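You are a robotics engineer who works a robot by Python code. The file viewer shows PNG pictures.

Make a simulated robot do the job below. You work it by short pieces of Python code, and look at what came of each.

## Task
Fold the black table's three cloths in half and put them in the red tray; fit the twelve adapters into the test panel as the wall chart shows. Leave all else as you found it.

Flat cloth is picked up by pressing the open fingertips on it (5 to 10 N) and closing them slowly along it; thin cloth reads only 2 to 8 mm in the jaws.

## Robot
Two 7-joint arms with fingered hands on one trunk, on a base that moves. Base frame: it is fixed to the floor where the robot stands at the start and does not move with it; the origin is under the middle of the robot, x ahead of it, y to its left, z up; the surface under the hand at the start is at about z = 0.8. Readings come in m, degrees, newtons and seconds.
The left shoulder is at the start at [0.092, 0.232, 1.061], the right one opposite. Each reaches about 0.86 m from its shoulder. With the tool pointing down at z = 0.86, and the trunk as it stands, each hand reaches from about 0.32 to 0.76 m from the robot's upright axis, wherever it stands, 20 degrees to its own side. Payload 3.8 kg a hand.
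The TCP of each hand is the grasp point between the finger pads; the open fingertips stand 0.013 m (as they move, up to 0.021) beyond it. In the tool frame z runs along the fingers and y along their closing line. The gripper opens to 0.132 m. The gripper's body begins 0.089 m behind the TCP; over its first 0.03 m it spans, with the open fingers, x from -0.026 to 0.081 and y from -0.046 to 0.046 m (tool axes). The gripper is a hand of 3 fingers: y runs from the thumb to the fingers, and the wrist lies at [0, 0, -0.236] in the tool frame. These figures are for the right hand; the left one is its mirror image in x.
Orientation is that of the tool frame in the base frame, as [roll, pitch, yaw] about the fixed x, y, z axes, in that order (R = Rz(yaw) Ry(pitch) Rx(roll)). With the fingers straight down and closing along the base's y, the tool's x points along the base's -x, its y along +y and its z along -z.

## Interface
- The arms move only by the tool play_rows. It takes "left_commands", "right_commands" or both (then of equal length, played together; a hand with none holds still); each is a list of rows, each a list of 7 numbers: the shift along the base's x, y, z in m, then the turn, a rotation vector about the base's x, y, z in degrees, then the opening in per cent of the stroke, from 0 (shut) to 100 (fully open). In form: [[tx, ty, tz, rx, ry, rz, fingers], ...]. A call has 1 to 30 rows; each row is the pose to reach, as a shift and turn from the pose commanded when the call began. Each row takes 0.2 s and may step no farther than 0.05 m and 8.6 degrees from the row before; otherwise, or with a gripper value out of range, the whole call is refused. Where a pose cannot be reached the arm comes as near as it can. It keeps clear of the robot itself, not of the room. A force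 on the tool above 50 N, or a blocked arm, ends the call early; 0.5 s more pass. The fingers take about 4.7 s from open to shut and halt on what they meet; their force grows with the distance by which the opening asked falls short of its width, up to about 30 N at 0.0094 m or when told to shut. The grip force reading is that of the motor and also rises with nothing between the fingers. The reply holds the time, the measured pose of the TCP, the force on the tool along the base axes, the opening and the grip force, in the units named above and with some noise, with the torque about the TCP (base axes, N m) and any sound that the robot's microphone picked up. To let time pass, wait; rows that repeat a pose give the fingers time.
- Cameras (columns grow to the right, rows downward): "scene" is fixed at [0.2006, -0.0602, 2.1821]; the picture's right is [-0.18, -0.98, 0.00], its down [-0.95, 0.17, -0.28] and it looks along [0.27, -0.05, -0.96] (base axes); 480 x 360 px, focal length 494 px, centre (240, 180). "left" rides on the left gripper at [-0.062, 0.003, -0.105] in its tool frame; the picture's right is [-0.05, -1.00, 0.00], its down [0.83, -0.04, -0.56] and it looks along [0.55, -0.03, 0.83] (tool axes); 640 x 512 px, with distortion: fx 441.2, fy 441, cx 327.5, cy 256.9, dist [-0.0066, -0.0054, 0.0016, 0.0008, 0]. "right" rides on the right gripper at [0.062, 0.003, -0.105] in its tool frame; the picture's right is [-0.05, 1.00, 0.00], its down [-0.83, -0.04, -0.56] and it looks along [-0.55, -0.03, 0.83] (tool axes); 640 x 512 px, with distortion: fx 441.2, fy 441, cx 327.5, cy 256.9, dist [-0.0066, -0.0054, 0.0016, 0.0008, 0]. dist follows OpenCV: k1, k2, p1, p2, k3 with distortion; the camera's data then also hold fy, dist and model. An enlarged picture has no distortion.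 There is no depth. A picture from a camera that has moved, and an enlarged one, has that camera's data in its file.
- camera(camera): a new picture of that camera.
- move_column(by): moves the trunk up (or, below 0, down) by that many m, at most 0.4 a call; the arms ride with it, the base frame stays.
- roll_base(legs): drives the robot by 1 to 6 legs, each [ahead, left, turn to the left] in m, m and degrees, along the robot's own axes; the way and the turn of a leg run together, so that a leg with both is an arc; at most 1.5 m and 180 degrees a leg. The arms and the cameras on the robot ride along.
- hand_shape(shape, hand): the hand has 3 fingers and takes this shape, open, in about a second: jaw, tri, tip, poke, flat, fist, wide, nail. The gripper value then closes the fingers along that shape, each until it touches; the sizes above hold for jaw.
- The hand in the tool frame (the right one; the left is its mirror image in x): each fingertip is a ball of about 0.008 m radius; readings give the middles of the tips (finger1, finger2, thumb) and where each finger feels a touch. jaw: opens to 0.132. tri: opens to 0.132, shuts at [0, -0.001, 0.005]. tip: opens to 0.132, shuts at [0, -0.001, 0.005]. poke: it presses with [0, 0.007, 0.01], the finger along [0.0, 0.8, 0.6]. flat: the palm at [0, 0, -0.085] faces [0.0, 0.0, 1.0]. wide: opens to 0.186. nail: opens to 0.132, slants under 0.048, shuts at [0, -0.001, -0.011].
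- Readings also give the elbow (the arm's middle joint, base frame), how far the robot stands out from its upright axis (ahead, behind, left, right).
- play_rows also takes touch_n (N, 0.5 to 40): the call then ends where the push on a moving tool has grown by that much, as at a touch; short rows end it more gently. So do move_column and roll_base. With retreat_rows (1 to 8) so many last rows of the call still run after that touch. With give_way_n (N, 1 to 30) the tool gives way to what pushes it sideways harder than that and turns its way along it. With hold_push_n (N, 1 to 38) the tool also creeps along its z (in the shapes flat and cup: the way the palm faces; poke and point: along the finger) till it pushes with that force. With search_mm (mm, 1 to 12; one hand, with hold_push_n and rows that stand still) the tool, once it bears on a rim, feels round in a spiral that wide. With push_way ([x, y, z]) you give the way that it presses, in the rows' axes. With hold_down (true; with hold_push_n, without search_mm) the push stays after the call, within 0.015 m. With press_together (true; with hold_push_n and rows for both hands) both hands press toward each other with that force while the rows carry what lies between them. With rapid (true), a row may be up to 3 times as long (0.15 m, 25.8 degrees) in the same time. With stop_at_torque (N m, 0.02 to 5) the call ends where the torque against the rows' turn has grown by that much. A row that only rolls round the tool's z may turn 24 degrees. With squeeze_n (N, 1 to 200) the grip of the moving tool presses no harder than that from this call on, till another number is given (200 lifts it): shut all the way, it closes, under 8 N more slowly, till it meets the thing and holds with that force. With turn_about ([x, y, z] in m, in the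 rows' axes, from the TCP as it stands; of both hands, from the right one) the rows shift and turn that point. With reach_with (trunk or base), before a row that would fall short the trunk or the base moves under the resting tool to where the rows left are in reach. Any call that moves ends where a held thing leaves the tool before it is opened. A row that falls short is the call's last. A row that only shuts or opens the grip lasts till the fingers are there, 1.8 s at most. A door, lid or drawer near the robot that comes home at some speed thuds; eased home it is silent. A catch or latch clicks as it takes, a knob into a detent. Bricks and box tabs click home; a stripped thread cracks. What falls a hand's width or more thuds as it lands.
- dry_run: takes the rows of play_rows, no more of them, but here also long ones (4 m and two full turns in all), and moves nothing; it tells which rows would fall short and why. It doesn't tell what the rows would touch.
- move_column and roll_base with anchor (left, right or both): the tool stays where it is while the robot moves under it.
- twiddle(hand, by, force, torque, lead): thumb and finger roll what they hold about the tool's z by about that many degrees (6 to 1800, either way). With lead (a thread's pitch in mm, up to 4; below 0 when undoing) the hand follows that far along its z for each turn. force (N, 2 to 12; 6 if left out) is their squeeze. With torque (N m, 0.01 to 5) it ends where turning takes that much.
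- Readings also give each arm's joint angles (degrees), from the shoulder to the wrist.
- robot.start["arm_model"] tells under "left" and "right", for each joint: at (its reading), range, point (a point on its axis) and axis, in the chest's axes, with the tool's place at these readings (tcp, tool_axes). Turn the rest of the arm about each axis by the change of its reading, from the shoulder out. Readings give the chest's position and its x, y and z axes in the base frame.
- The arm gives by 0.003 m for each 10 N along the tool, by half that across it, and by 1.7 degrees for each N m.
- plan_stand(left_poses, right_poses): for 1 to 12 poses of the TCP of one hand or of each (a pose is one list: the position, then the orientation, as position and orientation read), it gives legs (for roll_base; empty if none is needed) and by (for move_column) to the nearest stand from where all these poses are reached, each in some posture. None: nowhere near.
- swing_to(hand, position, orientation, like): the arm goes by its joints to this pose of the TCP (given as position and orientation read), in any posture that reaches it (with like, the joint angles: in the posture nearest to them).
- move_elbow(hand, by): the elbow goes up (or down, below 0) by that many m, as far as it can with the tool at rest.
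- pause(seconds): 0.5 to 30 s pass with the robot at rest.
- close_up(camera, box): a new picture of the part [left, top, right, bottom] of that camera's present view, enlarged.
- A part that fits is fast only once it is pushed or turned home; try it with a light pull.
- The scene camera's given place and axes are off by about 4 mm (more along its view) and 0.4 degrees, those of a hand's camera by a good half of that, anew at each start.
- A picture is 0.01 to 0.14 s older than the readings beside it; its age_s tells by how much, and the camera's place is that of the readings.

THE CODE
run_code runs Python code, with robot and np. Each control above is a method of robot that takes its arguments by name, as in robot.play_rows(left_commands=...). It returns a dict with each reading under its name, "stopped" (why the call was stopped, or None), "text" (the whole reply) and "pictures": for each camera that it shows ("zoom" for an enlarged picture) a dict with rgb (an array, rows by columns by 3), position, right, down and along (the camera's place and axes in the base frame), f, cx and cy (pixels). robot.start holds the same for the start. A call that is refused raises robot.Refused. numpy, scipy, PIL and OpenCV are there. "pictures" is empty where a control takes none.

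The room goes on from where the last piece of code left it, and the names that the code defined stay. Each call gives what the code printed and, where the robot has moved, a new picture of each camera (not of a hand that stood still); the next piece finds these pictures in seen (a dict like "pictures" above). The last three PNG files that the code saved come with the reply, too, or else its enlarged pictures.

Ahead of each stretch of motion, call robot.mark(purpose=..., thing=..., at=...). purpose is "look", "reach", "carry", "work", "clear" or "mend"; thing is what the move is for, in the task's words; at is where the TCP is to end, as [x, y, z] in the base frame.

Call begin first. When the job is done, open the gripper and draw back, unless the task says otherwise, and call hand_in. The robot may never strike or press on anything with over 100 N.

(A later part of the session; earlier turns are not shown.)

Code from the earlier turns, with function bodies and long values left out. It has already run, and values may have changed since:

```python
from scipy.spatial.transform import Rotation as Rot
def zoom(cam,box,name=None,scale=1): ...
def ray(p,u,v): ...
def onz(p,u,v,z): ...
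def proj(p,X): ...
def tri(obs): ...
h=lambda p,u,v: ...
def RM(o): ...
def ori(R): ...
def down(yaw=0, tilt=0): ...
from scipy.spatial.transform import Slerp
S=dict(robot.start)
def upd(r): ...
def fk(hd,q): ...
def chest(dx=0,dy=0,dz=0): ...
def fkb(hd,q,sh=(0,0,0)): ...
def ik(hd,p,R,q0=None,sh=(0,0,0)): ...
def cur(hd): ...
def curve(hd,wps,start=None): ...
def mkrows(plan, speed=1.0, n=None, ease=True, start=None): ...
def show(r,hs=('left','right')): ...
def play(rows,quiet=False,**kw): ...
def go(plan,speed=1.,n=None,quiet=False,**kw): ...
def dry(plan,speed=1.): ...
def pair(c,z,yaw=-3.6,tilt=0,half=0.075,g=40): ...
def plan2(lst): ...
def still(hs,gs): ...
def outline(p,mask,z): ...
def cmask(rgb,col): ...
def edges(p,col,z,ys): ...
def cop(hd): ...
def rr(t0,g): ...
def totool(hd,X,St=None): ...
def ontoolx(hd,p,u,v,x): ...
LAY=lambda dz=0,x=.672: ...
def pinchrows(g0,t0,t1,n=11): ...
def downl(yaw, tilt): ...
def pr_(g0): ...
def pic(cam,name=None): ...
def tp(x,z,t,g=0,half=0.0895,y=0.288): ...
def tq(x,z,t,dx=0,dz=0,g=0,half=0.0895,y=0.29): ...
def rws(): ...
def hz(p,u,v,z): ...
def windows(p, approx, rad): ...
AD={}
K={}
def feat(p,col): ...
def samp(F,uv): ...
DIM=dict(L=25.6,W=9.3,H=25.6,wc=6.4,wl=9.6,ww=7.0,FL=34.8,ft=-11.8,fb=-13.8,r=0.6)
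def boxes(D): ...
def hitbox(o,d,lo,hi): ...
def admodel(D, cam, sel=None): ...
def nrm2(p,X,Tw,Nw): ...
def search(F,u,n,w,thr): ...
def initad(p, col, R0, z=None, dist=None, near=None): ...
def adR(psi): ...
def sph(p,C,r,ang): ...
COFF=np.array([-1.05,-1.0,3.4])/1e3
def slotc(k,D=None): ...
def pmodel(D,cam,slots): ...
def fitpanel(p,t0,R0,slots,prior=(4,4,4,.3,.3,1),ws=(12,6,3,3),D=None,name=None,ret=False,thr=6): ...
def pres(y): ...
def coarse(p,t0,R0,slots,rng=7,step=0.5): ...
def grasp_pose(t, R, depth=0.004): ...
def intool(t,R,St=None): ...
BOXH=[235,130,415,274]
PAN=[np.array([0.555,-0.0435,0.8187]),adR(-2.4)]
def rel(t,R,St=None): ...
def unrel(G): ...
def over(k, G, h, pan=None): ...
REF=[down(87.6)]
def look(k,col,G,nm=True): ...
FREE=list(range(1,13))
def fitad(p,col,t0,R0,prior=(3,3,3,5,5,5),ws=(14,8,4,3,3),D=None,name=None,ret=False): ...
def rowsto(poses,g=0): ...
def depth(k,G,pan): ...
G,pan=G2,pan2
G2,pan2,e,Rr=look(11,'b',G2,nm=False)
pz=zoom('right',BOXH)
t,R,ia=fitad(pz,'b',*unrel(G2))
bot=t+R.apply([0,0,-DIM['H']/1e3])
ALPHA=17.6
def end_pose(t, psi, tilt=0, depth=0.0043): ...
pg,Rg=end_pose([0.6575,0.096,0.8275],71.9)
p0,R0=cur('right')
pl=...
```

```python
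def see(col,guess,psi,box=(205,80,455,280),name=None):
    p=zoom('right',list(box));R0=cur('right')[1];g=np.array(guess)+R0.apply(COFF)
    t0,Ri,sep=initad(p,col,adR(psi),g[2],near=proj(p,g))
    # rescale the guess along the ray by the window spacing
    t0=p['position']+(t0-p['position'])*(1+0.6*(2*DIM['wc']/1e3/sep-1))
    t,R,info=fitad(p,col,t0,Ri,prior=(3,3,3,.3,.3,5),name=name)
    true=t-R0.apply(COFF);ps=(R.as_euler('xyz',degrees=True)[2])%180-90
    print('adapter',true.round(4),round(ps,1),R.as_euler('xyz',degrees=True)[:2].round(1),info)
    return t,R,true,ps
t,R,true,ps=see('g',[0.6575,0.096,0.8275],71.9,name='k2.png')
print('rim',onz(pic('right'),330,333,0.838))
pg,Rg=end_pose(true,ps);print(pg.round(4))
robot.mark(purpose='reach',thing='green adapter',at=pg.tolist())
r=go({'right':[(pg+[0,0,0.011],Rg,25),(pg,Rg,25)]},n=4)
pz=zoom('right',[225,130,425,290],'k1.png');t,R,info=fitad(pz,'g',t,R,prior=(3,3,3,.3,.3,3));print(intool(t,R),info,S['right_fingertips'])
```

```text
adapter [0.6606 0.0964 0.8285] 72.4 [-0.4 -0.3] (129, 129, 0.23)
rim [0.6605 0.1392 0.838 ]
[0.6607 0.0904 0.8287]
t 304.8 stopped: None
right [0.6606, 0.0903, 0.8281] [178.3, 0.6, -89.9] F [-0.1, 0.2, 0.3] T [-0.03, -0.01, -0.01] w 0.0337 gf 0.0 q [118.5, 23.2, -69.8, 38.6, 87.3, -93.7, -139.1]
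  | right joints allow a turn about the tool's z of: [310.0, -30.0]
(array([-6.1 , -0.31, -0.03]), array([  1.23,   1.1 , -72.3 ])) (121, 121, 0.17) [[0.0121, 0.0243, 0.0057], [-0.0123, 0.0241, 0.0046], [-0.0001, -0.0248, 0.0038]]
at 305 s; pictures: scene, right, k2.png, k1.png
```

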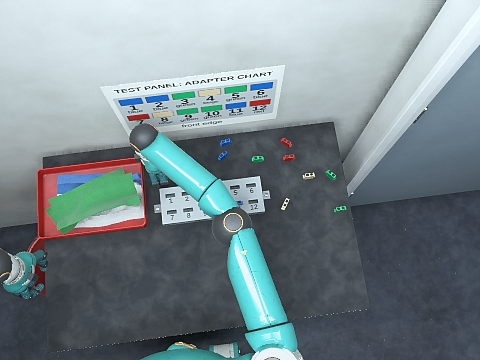

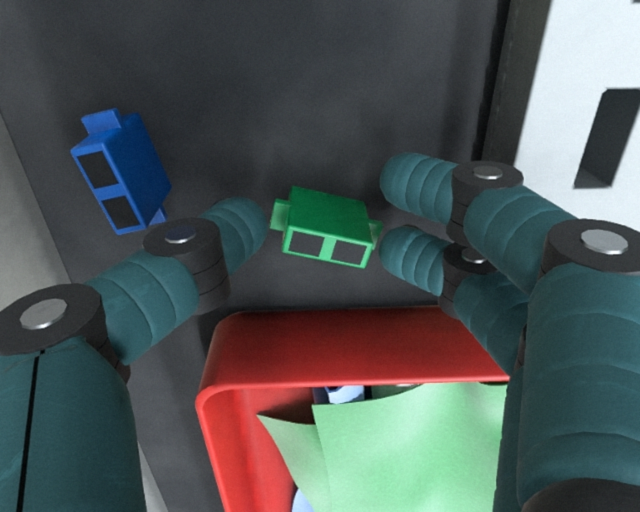

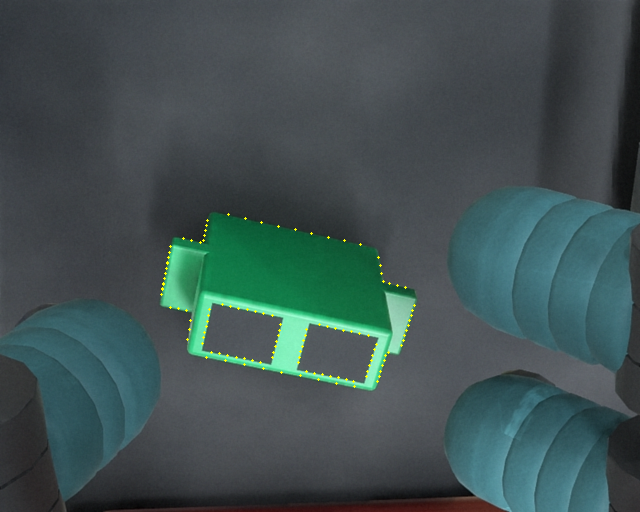

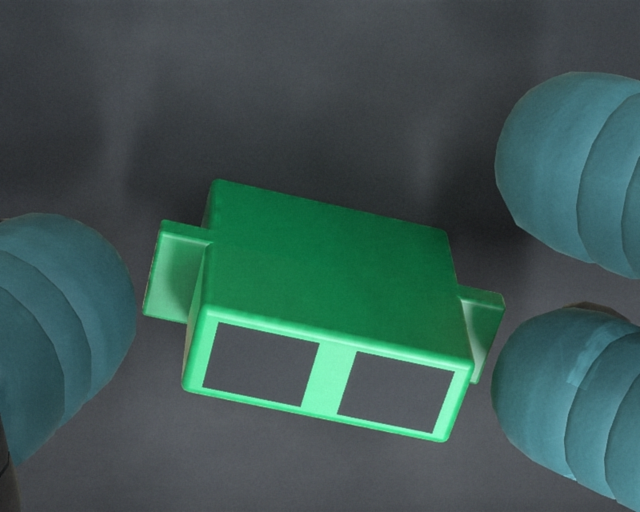

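```python
r=play(still(['right'],[18,12,12]),squeeze_n=8)
print(S['right_fingertips'])
BOXE=[225,130,425,290]
pz=zoom('right',BOXE);t,R,info=fitad(pz,'g',t,R,prior=(3,3,3,5,5,5),ws=(20,12,6,3,3),name='k1.png');print(t.round(4),R.as_euler('xyz',degrees=True).round(1),intool(t,R),info)
```

```text
t 306.4 stopped: None
right [0.6607, 0.0904, 0.8286] [178.3, 0.6, -89.9] F [0.0, 0.2, 0.3] T [-0.03, 0.0, -0.01] w 0.0231 gf 7.3 q [118.5, 23.2, -69.8, 38.6, 87.3, -93.7, -139.1]
  | right_touch: [-, [-0.0104, 0.0137, 0.0044], [-0.0021, -0.0108, 0.0035]] | right joints allow a turn about the tool's z of: [310.0, -30.0]
[[0.0123, 0.0145, 0.0028], [-0.0122, 0.0201, 0.0047], [0.0002, -0.0168, 0.003]]
[0.6612 0.0973 0.8253] [  0.4   1.2 160.3] (array([-5.77,  0.42, -0.01]), array([  1.55,   2.84, -70.16])) (87, 123, 0.17)
at 306 s; pictures: scene, right, k1.png
```

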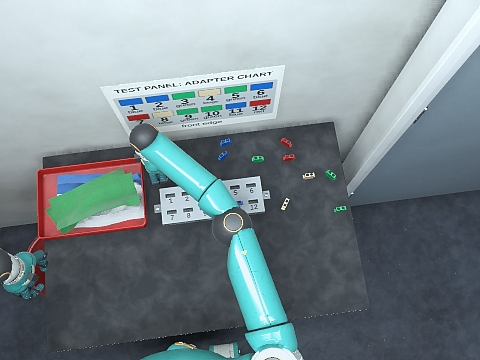

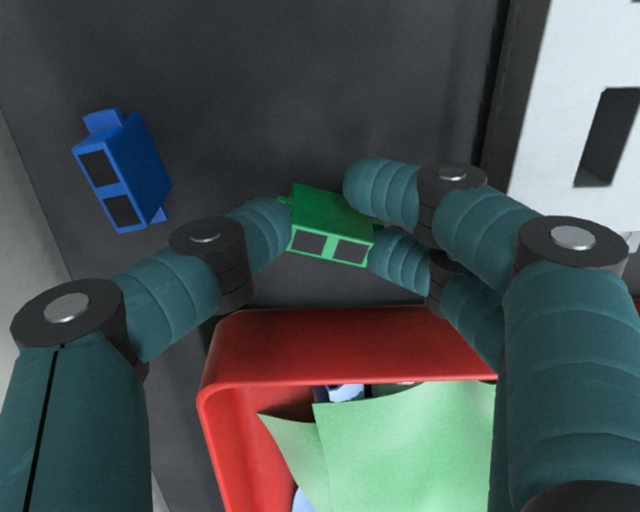

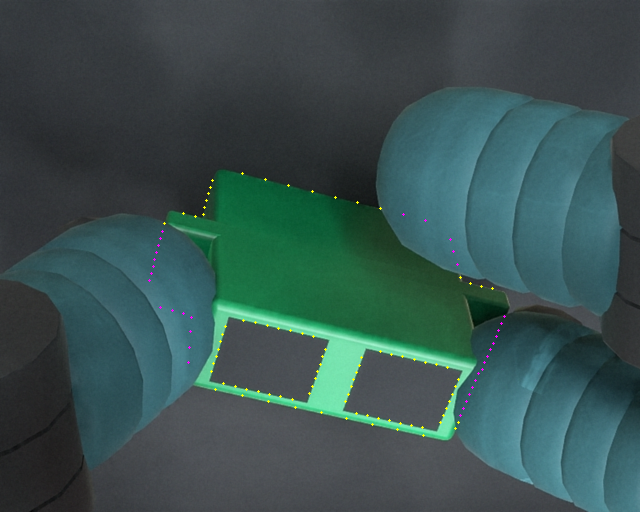

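```python
def look(k,col,G,box=None,pbox=(130,0,530,320),nm=True,rng=5):
    pa=zoom('right',box or BOXH);t,R=unrel(G)
    t,R,ia=fitad(pa,col,t,R,prior=(3,3,3,5,5,5),ws=(14,8,4,3,3),name='k1.png' if nm else None)
    pp=zoom('right',list(pbox));t0=coarse(pp,PAN[0],PAN[1],FREE,rng=rng)
    tp_,Rp,ip=fitpanel(pp,t0,PAN[1],FREE,prior=(4,4,3,.3,.3,1),ws=(5,4,3,3),name='k2.png' if nm else None)
    bot=t+R.apply([0,0,-DIM['H']/1e3]);e=Rp.inv().apply(bot-tp_)-slotc(k);Rr=Rp.inv()*R
    if Rr.magnitude()>np.pi/2: Rr=Rr*Rot.from_euler('z',180,degrees=True)
    print('in hand',intool(t,R),ia,'panel',tp_.round(4),Rp.as_euler('xyz',degrees=True).round(2),ip)
    print('bottom vs slot (along, across, up) mm',(e*1e3).round(2),'rot',Rr.as_rotvec(degrees=True).round(2))
    return rel(t,R),[tp_,Rp],e,Rr
REF[0]=down(17)
G=rel(t,R);ph,Rh=over(3,G,0.012);p0,R0=cur('right');print(ph.round(4),ori(Rh))
robot.mark(purpose='carry',thing='green adapter',at=ph.tolist())
mid=Rot.concatenate([R0,Rh]).mean([0.7,0.3])
pl={'right':[(p0+[0,-0.002,0.02],R0,12),(p0+[-0.018,-0.028,0.043],mid,12),(ph+[0.012,0.016,0.012],Rh,12),(ph,Rh,12)]}
dry(pl);r=go(pl,speed=0.8)
G,pan,e,Rr=look(3,'g',G,box=BOXE,pbox=(90,0,570,384))
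```

```text
[ 0.5724 -0.0211  0.863 ] [177.2798316576705, 1.3455664318695735, -162.40503051730727]
15 every row is in reach
right fingertips at the last pose, as now bent (base frame): [[0.557, -0.011, 0.86], [0.578, 0.002, 0.859], [0.578, -0.037, 0.859]]
t 310.1 stopped: None
right [0.572, -0.0215, 0.8631] [177.6, 1.2, -162.4] F [0.0, 0.1, 0.0] T [-0.02, 0.01, -0.01] w 0.0197 gf 7.9 q [111.3, 56.5, -66.7, 90.1, 93.5, -93.5, -48.5]
  | right_touch: [-, [-0.0097, 0.0145, 0.0041], [-0.002, -0.0113, 0.0044]] | right joints allow a turn about the tool's z of: [220.0, -120.0]
in hand (array([-6.23,  1.23,  1.23]), array([  1.45,   2.7 , -70.  ])) (81, 123, 0.1) panel [ 0.5541 -0.0436  0.8199] [ 0.9  -0.05 87.85] (109, 0.19)
bottom vs slot (along, across, up) mm [ 2.43  0.48 11.5 ] rot [-0.87  0.24 -0.22]
at 310 s; pictures: scene, right, k1.png, k2.png
```

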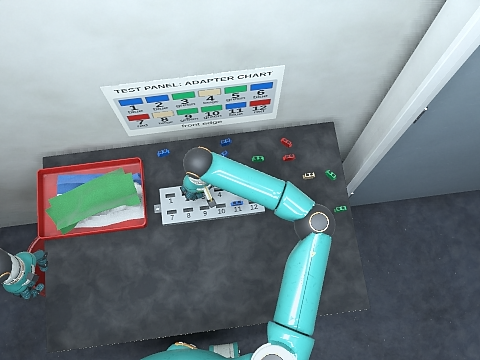

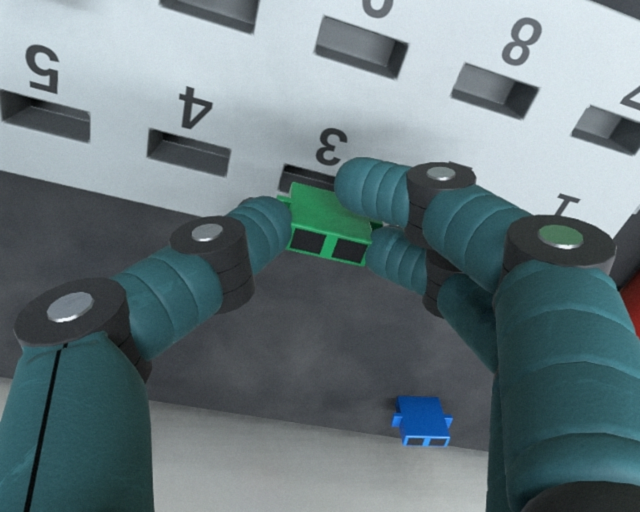

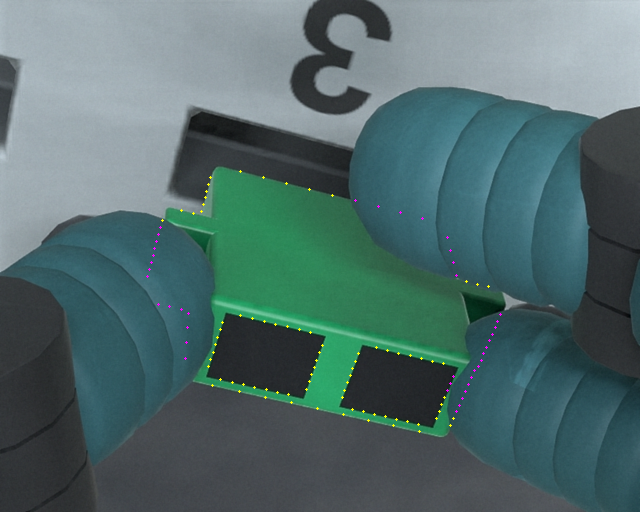

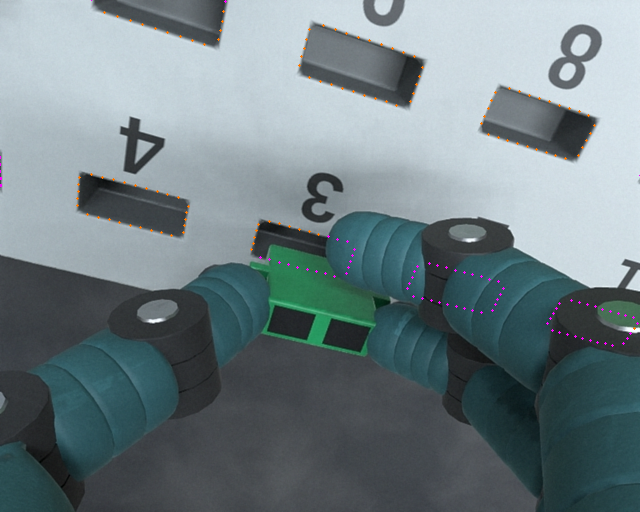

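```python
ps=[over(3,G,h,pan) for h in (0.007,0.0035,0.001,-0.0015,-0.0045,-0.0075,-0.0105,-0.013)]
robot.mark(purpose='carry',thing='green adapter',at=ps[-1][0].tolist())
r=play(rowsto(ps,12),touch_n=4);print(depth(3,G,pan),S['right_fingertips'])
G2,pan2,e,Rr=look(3,'g',G,box=BOXE,pbox=(90,0,570,384))
```

```text
t 311.9 stopped: None
right [0.5729, -0.0239, 0.84] [177.3, 1.3, -162.0] F [-0.9, -0.3, 2.4] T [0.0, -0.04, -0.01] w 0.0197 gf 8.3 q [108.8, 56.5, -67.1, 90.5, 91.9, -91.3, -49.3]
  | right_touch: [-, [-0.0097, 0.0141, 0.0056], [-0.0024, -0.0108, 0.0041]] | right joints allow a turn about the tool's z of: [220.0, -120.0]
[  0.27  -0.85 -11.57] [[0.012, 0.0108, 0.0027], [-0.011, 0.0189, 0.0056], [0.0001, -0.0174, 0.0029]]
in hand (array([-6.05,  1.01,  1.16]), array([  1.06,   2.45, -69.87])) (68, 123, 0.13) panel [ 0.5541 -0.0436  0.8198] [ 0.38 -0.06 87.83] (94, 0.19)
bottom vs slot (along, across, up) mm [  0.2   -0.57 -11.63] rot [-0.17 -0.47  0.09]
at 312 s; pictures: scene, right, k1.png, k2.png
```

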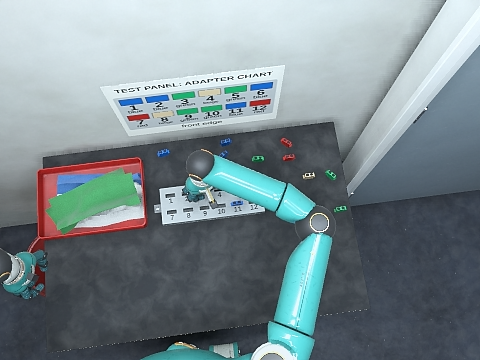

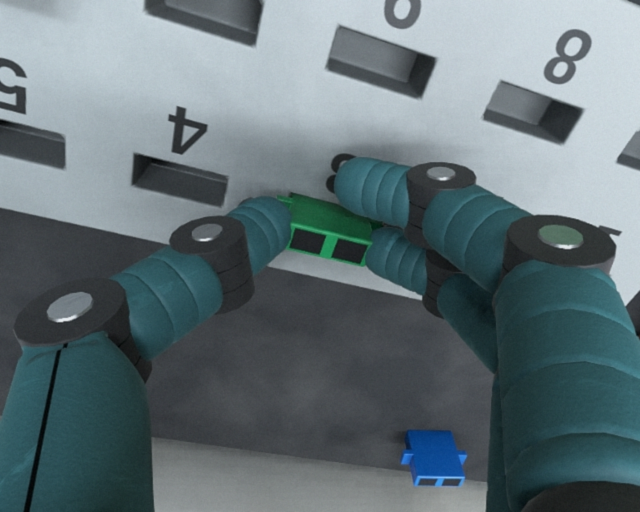

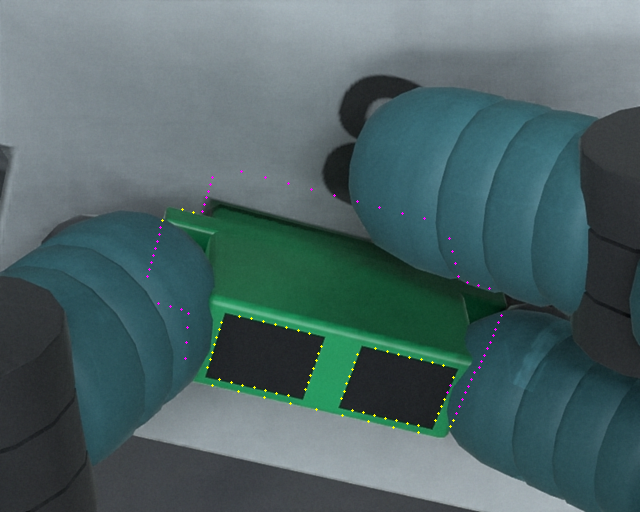

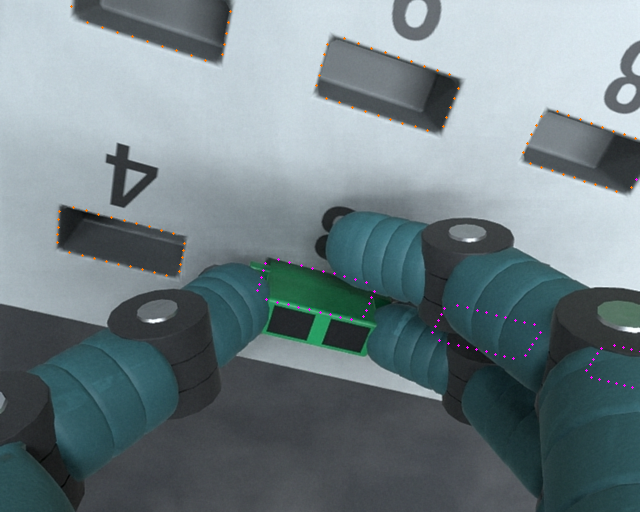

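```python
FREE.remove(3)
robot.mark(purpose='clear',thing='green adapter',at=[0.573,-0.024,0.865])
r=play({'right_commands':[[0,0,0,0,0,0,25],[0,0,0.008,0,0,0,25],[0,0,0.024,0,0,0,25]]})
pz=zoom('right',[255,140,385,244],'k1.png')
def seated(k,col,box,pbox,name=None):
    pp=zoom('right',list(pbox));t0=coarse(pp,PAN[0],PAN[1],FREE,rng=4)
    tp_,Rp,ip=fitpanel(pp,t0,PAN[1],FREE,prior=(4,4,3,.3,.3,1),ws=(5,4,3,3))
    pa=zoom('right',list(box));t,R,ia=fitad(pa,col,tp_+Rp.apply(slotc(k)+[0,0,0.016]),Rp,prior=(2,2,2,2,2,2),ws=(10,6,3,3),name=name)
    bot=t+R.apply([0,0,-DIM['H']/1e3]);print('slot',k,((Rp.inv().apply(bot-tp_)-slotc(k))*1e3).round(2),(Rp.inv()*R).as_rotvec(degrees=True).round(1),ia,ip)
seated(3,'g',[255,140,385,244],(90,0,570,384),'k2.png')
```

```text
t 313.7 stopped: None
right [0.5725, -0.0238, 0.8627] [177.3, 1.2, -162.0] F [-0.3, 0.1, 0.1] T [-0.02, -0.03, -0.01] w 0.0346 gf 0.1 q [110.6, 56.7, -65.9, 90.2, 93.3, -93.7, -49.2]
  | right joints allow a turn about the tool's z of: [220.0, -120.0]
slot 3 [  0.19  -0.51 -11.87] [-0.  -0.2  0.4] (100, 118, 0.14) (108, 0.23)
at 314 s; pictures: scene, right, k1.png, k2.png
```

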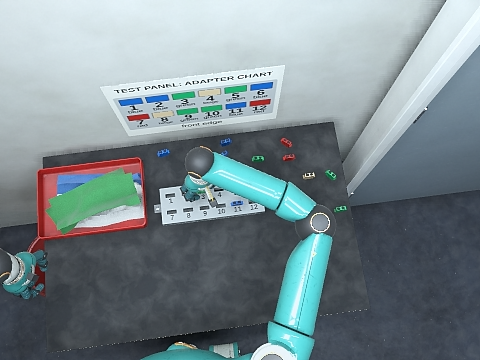

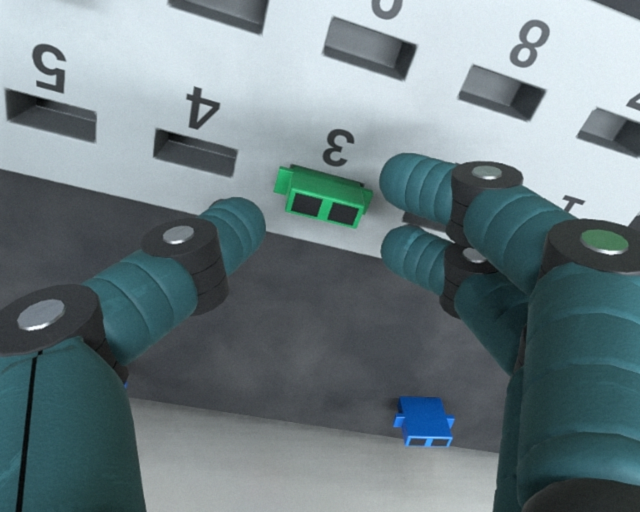

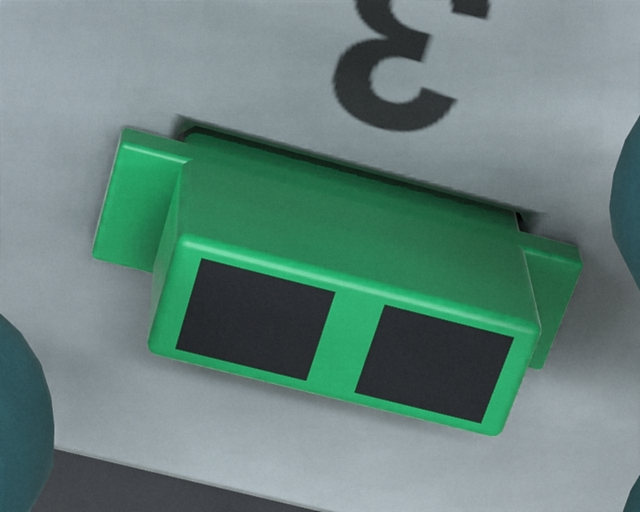

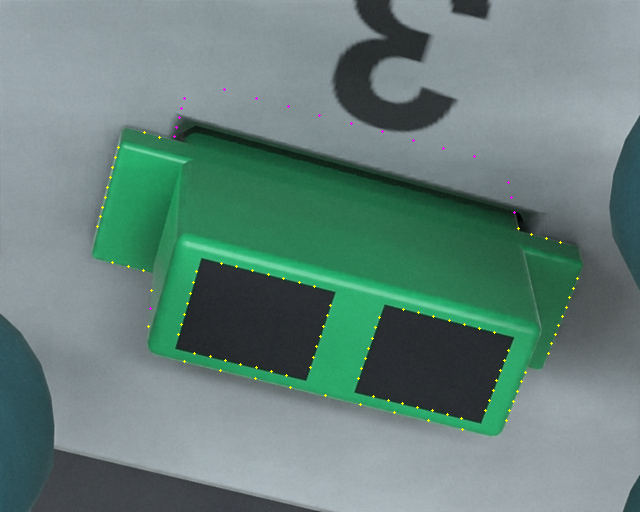

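```python
t,R,true,ps_=see('b',[0.7145,0.074,0.828],9,box=(374,380,474,460))
pg,Rg=end_pose(true,ps_,tilt=12);print(pg.round(4),ori(Rg));up=-Rg.apply([0,0,1])
p0,R0=cur('right')
robot.mark(purpose='reach',thing='blue adapter',at=(pg+0.024*up).tolist())
pl={'right':[((p0+pg)/2+[0,0,0.022],Rot.concatenate([R0,Rg]).mean(),25),(pg+0.036*up+[-0.012,-0.008,0],Rg,25),(pg+0.024*up,Rg,25)]}
dry(pl);dry({'right':[(pg,Rg,25)]});r=go(pl,speed=0.7)
t,R,true,ps_=see('b',true,ps_,name='k2.png')
```

```text
adapter [0.7133 0.0756 0.8283] 9.2 [-0.5 -0.6] (128, 128, 0.27)
[0.7072 0.0726 0.8273] [-177.96637307582304, 11.953189342228711, -152.78109730220015]
6 every row is in reach
right fingertips at the last pose, as now bent (base frame): [[0.682, 0.088, 0.842], [0.703, 0.099, 0.847], [0.715, 0.048, 0.847]]
6 every row is in reach
right fingertips at the last pose, as now bent (base frame): [[0.687, 0.089, 0.819], [0.707, 0.101, 0.824], [0.72, 0.05, 0.824]]
t 315.5 stopped: None
right [0.7022, 0.0716, 0.851] [-178.0, 12.0, -152.9] F [-0.6, 0.2, 0.3] T [-0.03, -0.09, -0.02] w 0.0347 gf 0.0 q [117.6, 32.4, -70.2, 52.5, 82.4, -83.6, -71.0]
  | right joints allow a turn about the tool's z of: [240.0, -100.0]
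adapter [0.7152 0.0754 0.8281] 9.4 [-0.2 -0.5] (135, 135, 0.16)
at 316 s; pictures: scene, right, k2.png
```

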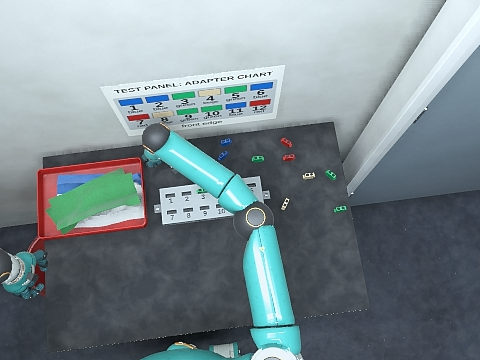

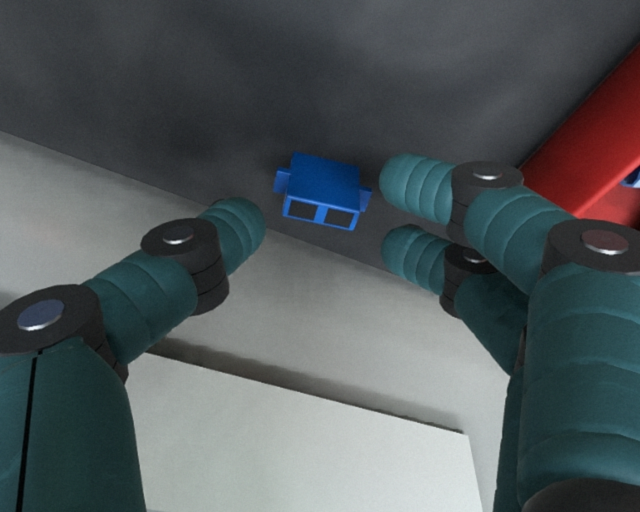

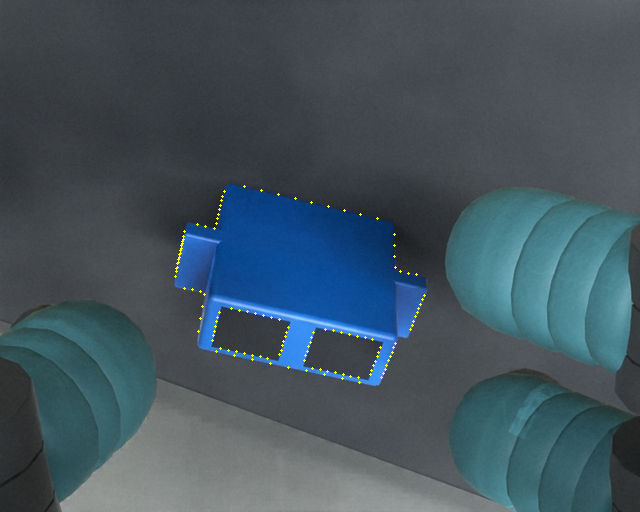

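```python
pg,Rg=end_pose(true,ps_,tilt=12,depth=0.0048)
robot.mark(purpose='reach',thing='blue adapter',at=pg.tolist())
r=go({'right':[(pg+0.011*up,Rg,25),(pg,Rg,25)]},n=4,touch_n=None) if False else go({'right':[(pg+0.011*up,Rg,25),(pg,Rg,25)]},n=4)
pz=zoom('right',BOXE);t,R,info=fitad(pz,'b',t,R,prior=(3,3,3,.3,.3,3));it=intool(t,R);print(it,info)
if np.linalg.norm(S['right_ft_force'])<2 and abs(it[0][1])<1.5:
    r=play(still(['right'],[18,12,12]),squeeze_n=8)
    pz=zoom('right',BOXE);t,R,info=fitad(pz,'b',t,R,prior=(3,3,3,5,5,5),ws=(20,12,6,3,3),name='k1.png');print(t.round(4),R.as_euler('xyz',degrees=True).round(1),intool(t,R),info)
```

```text
t 316.6 stopped: None
right [0.7092, 0.0719, 0.8259] [-178.0, 12.1, -152.4] F [-0.3, 0.1, 0.3] T [-0.02, -0.04, -0.02] w 0.0347 gf 0.1 q [115.8, 30.5, -70.4, 49.3, 81.2, -81.3, -73.2]
  | right joints allow a turn about the tool's z of: [250.0, -100.0]
(array([-7.54,  0.01, -0.46]), array([ -9.45,   8.59, -71.69])) (127, 127, 0.12)
t 318.1 stopped: None
right [0.7092, 0.072, 0.8262] [-178.0, 12.1, -152.4] F [-0.5, 0.3, 0.8] T [-0.01, -0.04, -0.02] w 0.0223 gf 8.0 q [115.8, 30.6, -70.4, 49.4, 81.2, -81.3, -73.2]
  | right_touch: [-, [-0.0079, 0.0165, 0.0089], [-0.0017, -0.012, 0.0039]] | right joints allow a turn about the tool's z of: [250.0, -100.0]
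[0.717  0.0756 0.8255] [ 0.1  2.2 96.9] (array([-7.21,  0.69, -0.93]), array([ -7.83,  11.34, -69.44])) (98, 127, 0.08)
at 318 s; pictures: scene, right, k1.png
```

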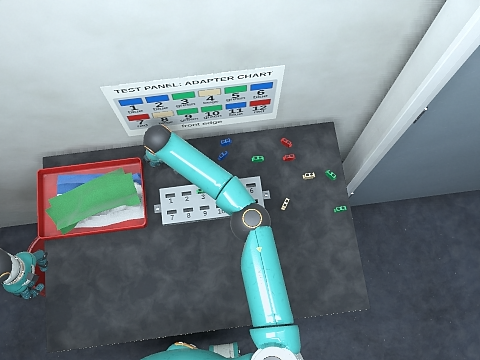

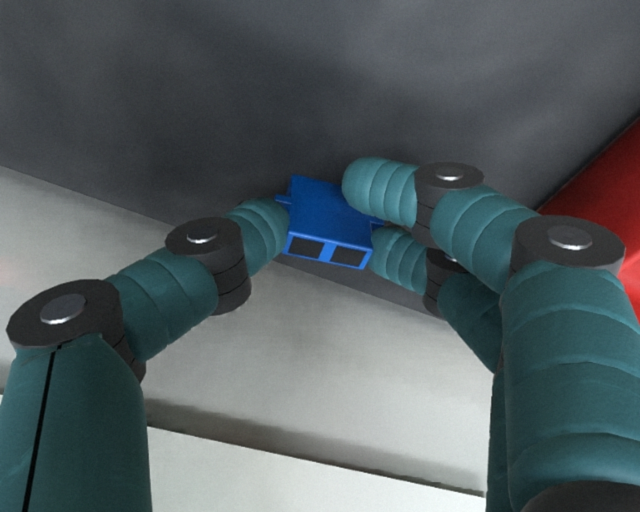

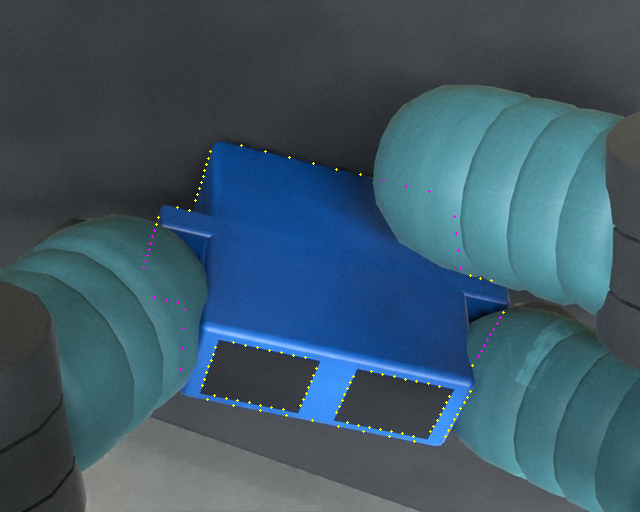

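```python
REF[0]=down(17,10)
G=rel(t,R);ph,Rh=over(1,G,0.012);p0,R0=cur('right');print(ph.round(4),ori(Rh))
robot.mark(purpose='carry',thing='blue adapter',at=ph.tolist())
pl={'right':[(p0+[-0.004,0,0.018],R0,12),(p0+[-0.04,-0.002,0.041],R0,12),(ph+[0.022,0,0.009],Rh,12),(ph,Rh,12)]}
r=go(pl,speed=0.7)
G,pan,e,Rr=look(1,'b',G,box=BOXE,pbox=(0,0,480,384))
```

```text
[0.5744 0.0705 0.8603] [179.94424848330192, 12.949682765600157, -161.96112705067472]
t 320.0 stopped: None
right [0.5742, 0.0707, 0.8601] [-179.8, 12.9, -162.2] F [-0.3, 0.3, 0.1] T [-0.05, -0.04, -0.03] w 0.0169 gf 3.3 q [113.4, 47.1, -68.0, 95.6, 81.2, -88.3, -34.3]
  | right_touch: [-, [-0.0081, 0.0156, 0.009], [-0.002, -0.0117, 0.0044]] | right joints allow a turn about the tool's z of: [210.0, -130.0]
in hand (array([-7.33, -0.18,  0.93]), array([ -9.12,  11.16, -70.05])) (94, 126, 0.1) panel [ 0.5549 -0.0442  0.8197] [ 0.09 -0.14 87.93] (73, 0.19)
bottom vs slot (along, across, up) mm [ 2.37  0.41 10.23] rot [ 0.72 -0.37  0.33]
at 320 s; pictures: scene, right, k1.png, k2.png
```

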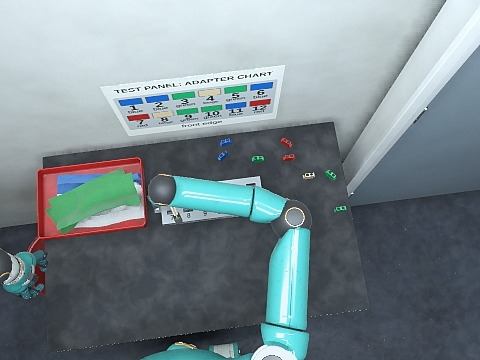

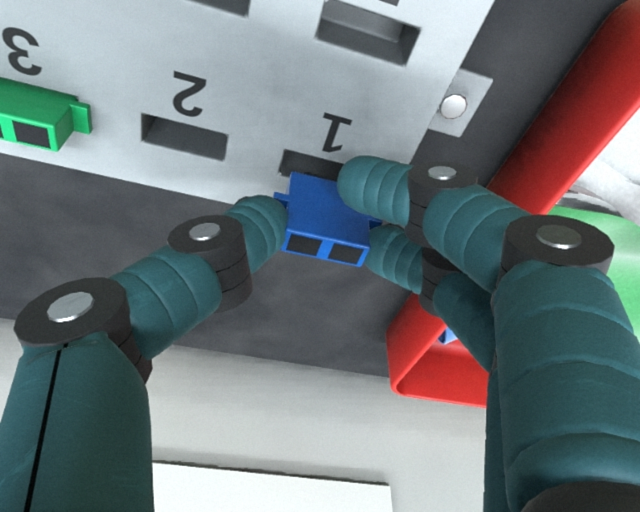

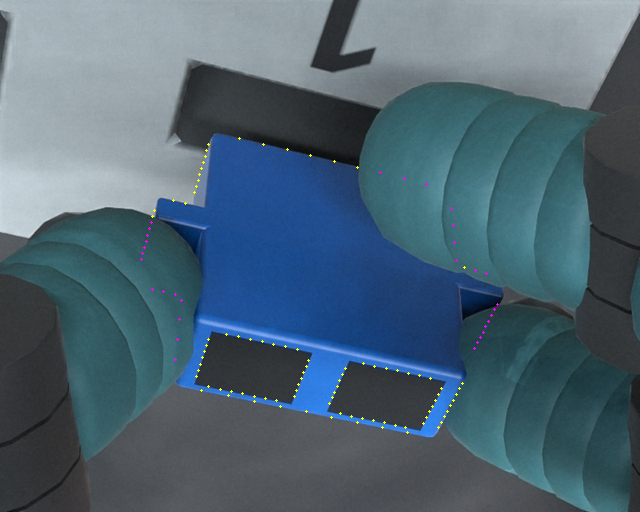

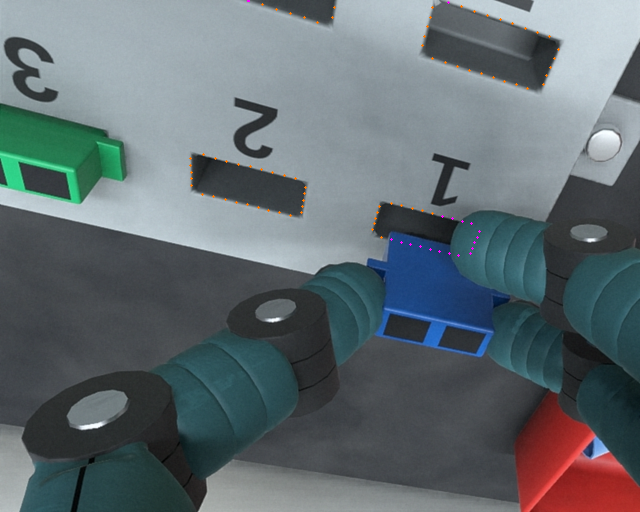

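```python
ps=[over(1,G,h,pan) for h in (0.006,0.003,0.0005,-0.002,-0.005,-0.008,-0.011,-0.0132)]
robot.mark(purpose='carry',thing='blue adapter',at=ps[-1][0].tolist())
r=play(rowsto(ps,12),touch_n=4);print(depth(1,G,pan),S['right_fingertips'])
G2,pan2,e,Rr=look(1,'b',G,box=BOXE,pbox=(0,0,480,384))
```

```text
t 322.4 stopped: stopped in row 8 (right hand): the force on the tool changed by as much as was asked; the commanded pose now lies on the row's line, as far along as the tool got
right [0.5746, 0.0691, 0.8398] [-179.6, 13.3, -162.1] F [-0.2, 0.0, 0.4] T [-0.04, -0.03, -0.02] w 0.0183 gf 4.7 q [112.4, 47.4, -70.2, 96.4, 79.7, -85.7, -33.6]
  | right_touch: [[0.0154, 0.0105, 0.0128], [-0.007, 0.0148, 0.0084], [-0.0019, -0.012, 0.0054]] | right joints allow a turn about the tool's z of: [220.0, -140.0] | stopped in row 8 (right hand): the force on the tool changed by as much as was asked; the commanded pose now lies on the row's line, as far along as the tool got
[  0.72  -0.31 -10.  ] [[0.0118, 0.0117, 0.0043], [-0.0123, 0.0191, 0.0062], [0.0005, -0.0187, 0.0046]]
in hand (array([-7.17,  0.03,  1.2 ]), array([ -9.14,  11.9 , -70.12])) (80, 126, 0.12) panel [ 0.5548 -0.0442  0.8197] [ 0.34 -0.03 87.91] (71, 0.18)
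bottom vs slot (along, across, up) mm [ 0.6  -0.09 -9.96] rot [0.44 0.14 0.46]
at 322 s; pictures: scene, right, k1.png, k2.png
```

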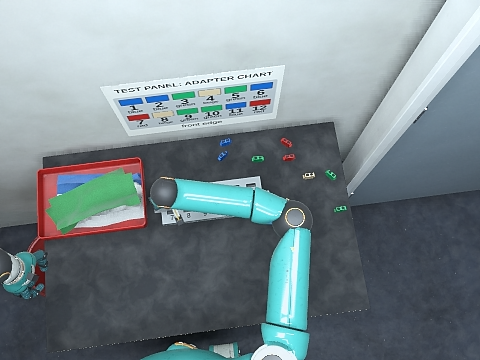

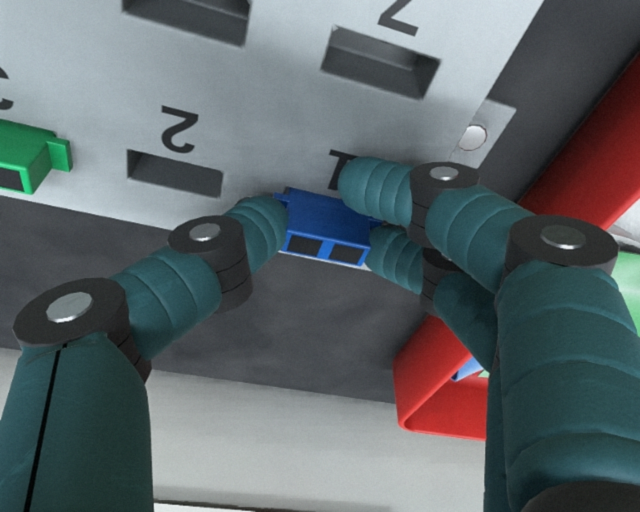

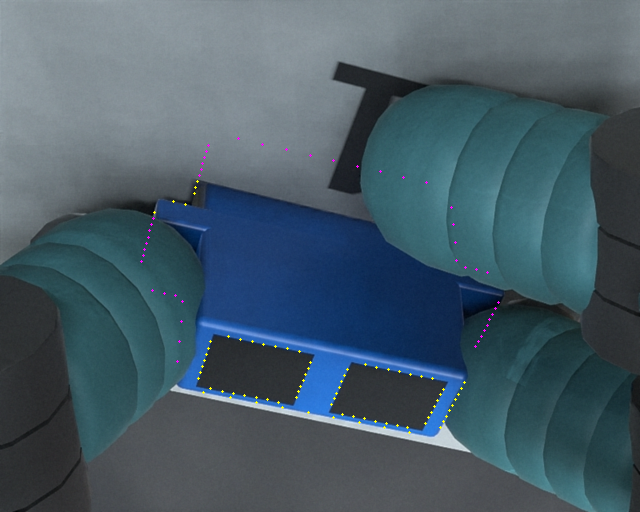

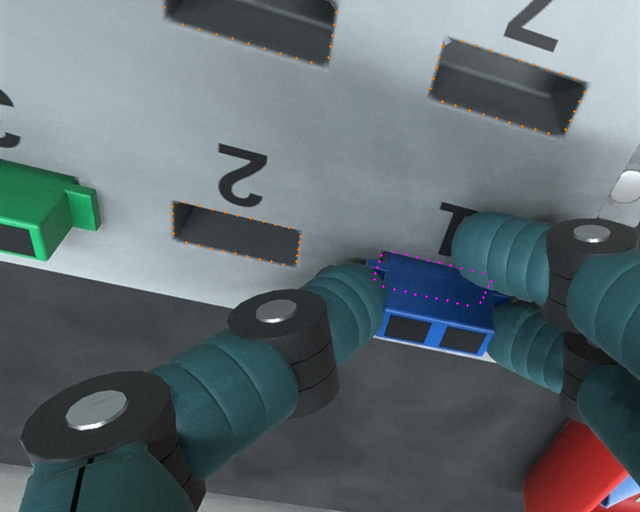

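```python
FREE.remove(1)
robot.mark(purpose='clear',thing='blue adapter',at=[0.572,0.069,0.865])
r=play({'right_commands':[[0,0,0.0005,0,0,0,24],[-0.001,0,0.009,0,0,0,24],[-0.003,0,0.026,0,0,0,24]]})
seated(1,'b',[255,130,385,234],(0,0,480,384),'k2.png')
```

```text
t 324.3 stopped: None
right [0.5707, 0.0684, 0.8655] [-179.6, 13.3, -162.1] F [-0.4, 0.2, 0.2] T [-0.03, -0.06, -0.03] w 0.0316 gf 0.1 q [114.4, 48.0, -68.6, 96.9, 81.8, -88.1, -33.6]
  | right joints allow a turn about the tool's z of: [210.0, -140.0]
slot 1 [  0.7   -0.17 -11.63] [-0.  -0.7  1.9] (105, 125, 0.19) (67, 0.17)
at 324 s; pictures: scene, right, k2.png
```

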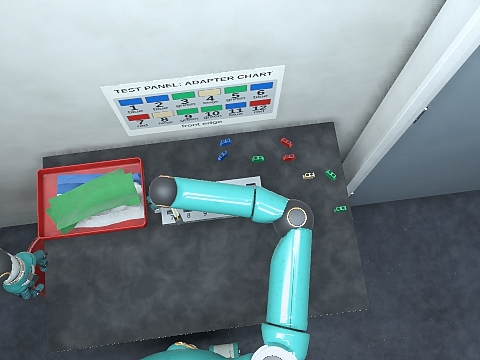

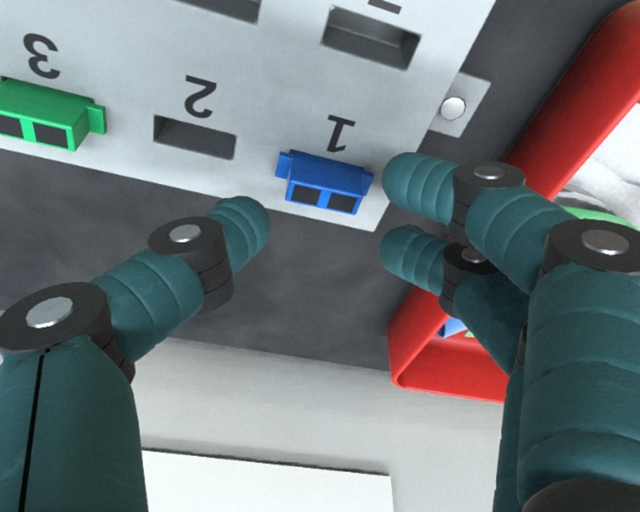

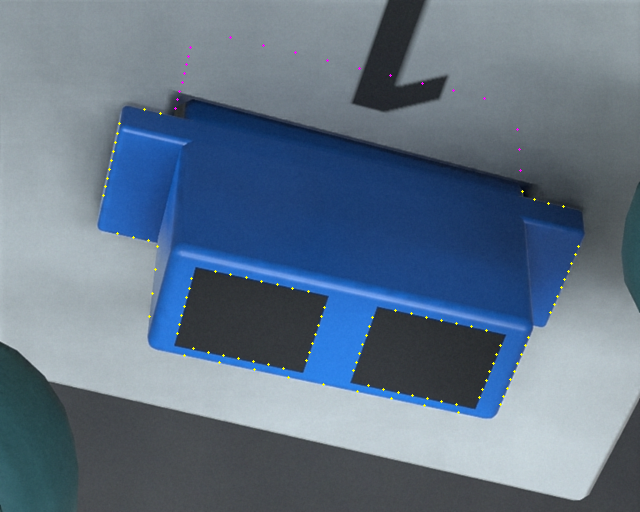

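```python
NAME={'b':'blue adapter','g':'green adapter','r':'red adapter','e':'beige adapter'}
def guess(nm): return np.r_[AD[nm][0][:2]+[0.001,0.003],0.828]
def hover(nm,g=16,rise=0.0,speed=0.85,yaw=None):
    c=guess(nm);Rg=down(90+AD[nm][1] if yaw is None else yaw);p0,R0=cur('right');ph=c+[0,0,0.021]
    robot.mark(purpose='reach',thing=NAME[nm[0]],at=ph.tolist())
    d=ph-p0;d[2]=0;u=d/np.linalg.norm(d);sl=Slerp([0,1],Rot.concatenate([R0,Rg]))
    wp=[(p0+[0,0,rise],R0,g)] if rise else []
    wp+=[(np.r_[(p0+0.35*d)[:2],0.872],sl(0.35),g),(np.r_[(ph-0.018*u)[:2],0.864],sl(0.97),g),(ph,Rg,g)]
    return go({'right':wp},speed=speed)
from scipy.spatial.transform import Slerp
r=hover('b4')
t,R,true,ps_=see('b',guess('b4'),AD['b4'][1],box=(235,110,415,254),name='k2.png')
```

```text
t 328.5 stopped: None
right [0.6694, -0.0822, 0.8619] [-179.2, 0.4, -62.0] F [-0.1, 0.4, 0.2] T [-0.07, -0.02, -0.01] w 0.0227 gf 0.0 q [113.7, 49.4, -68.2, 59.2, 89.5, -95.2, -172.7]
  | right hand out of reach, approached as far as the arm can: row 18 (row 18: joint 7 at its end (1 is at the shoulder); short by 0.005 m and 1.0 degrees) | right joints allow a turn about the tool's z of: [340.0, 0.0]
Traceback (most recent call last):
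  File "code167", line 12, in <module>
    t,R,true,ps_=see('b',guess('b4'),AD['b4'][1],box=(235,110,415,254),name='k2.png')
                 ~~~^^^^^^^^^^^^^^^^^^^^^^^^^^^^^^^^^^^^^^^^^^^^^^^^^^^^^^^^^^^^^^^^^
  File "code157", line 3, in see
    t0,Ri,sep=initad(p,col,adR(psi),g[2],near=proj(p,g))
              ~~~~~~^^^^^^^^^^^^^^^^^^^^^^^^^^^^^^^^^^^^
  File "code140", line 79, in initad
    P=[onz(p,*c,z) for c in C[:2]];d=P[0]-P[1];ex=R0.apply([1,0,0])
                                          ~^^^
IndexError: list index out of range
at 328 s; pictures: scene, right, 522_zoom.png
```

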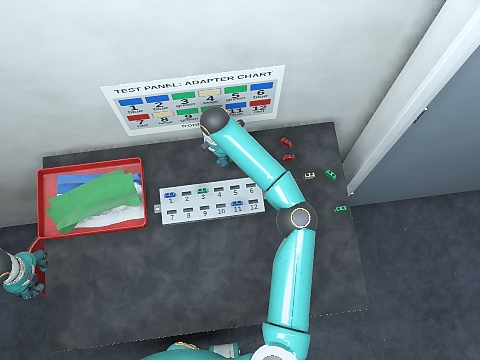

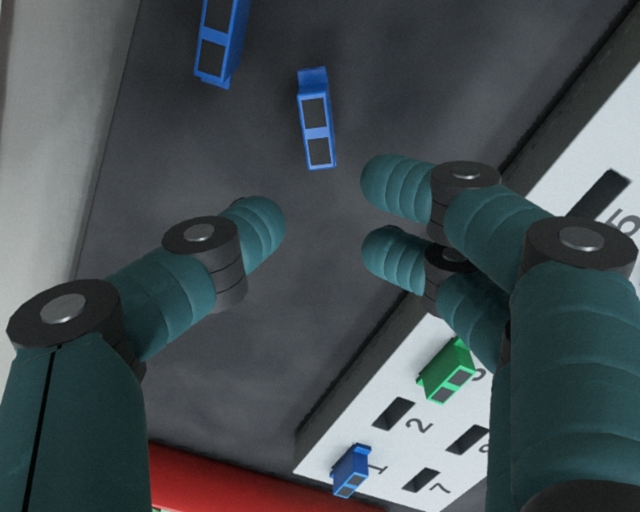

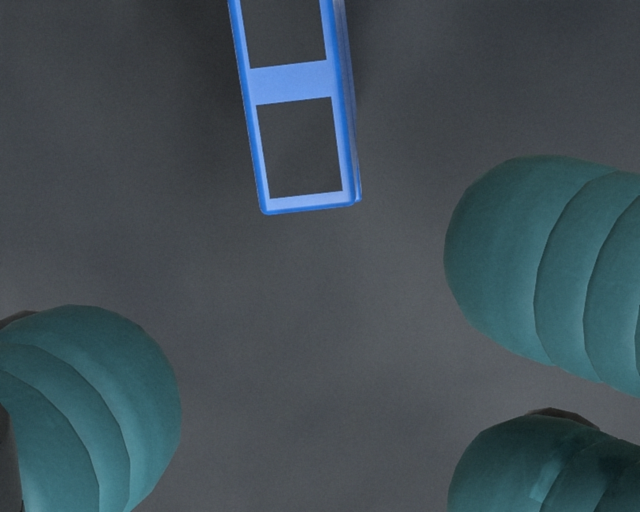

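```python
t,R,true,ps_=see('b',guess('b4'),AD['b4'][1],box=(235,50,415,194),name='k2.png')
for yw in (121,119,118,117,116):
    Rg=down(yw);pg=true-Rg.apply([0,-0.0003,0.0047-0.0053])
    print(yw);rows=mkrows({'right':[(pg+[0,0,0.02],Rg,16),(pg,Rg,16)]},n=6);print(robot.dry_run(**rows)['text'].split('\n')[0])
```

```text
adapter [ 0.6797 -0.0954  0.8267] 31.9 [-2.6 -1.8] (129, 141, 0.31)
121
right hand would fall short: row 1, 2, 3, 4, 5, 6 (row 1: joint 7 at its end (1 is at the shoulder); short by 0.005 m and 1.0 degrees; another posture of the arm reaches the last pose; with reach_with the robot looks for a place from which the rows are in reach)
119
right hand would fall short: row 1, 2, 3, 4, 5, 6 (row 1: joint 7 at its end (1 is at the shoulder); short by 0.004 m and 0.0 degrees; another posture of the arm reaches the last pose; with reach_with the robot looks for a place from which the rows are in reach)
118
right hand would fall short: row 1, 2, 3, 4, 5, 6 (row 1: joint 7 at its end (1 is at the shoulder); short by 0.003 m and 0.0 degrees; another posture of the arm reaches the last pose; with reach_with the robot looks for a place from which the rows are in reach)
117
right hand would fall short: row 2, 3, 4, 5, 6 (row 2: joint 7 at its end (1 is at the shoulder); short by 0.01 m and 1.0 degrees; another posture of the arm reaches the last pose; with reach_with the robot looks for a place from which the rows are in reach)
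116
right hand would fall short: row 2, 3, 4, 5, 6 (row 2: joint 7 at its end (1 is at the shoulder); short by 0.008 m and 1.0 degrees; another posture of the arm reaches the last pose; with reach_with the robot looks for a place from which the rows are in reach)
at 328 s; pictures: scene, k2.png
```

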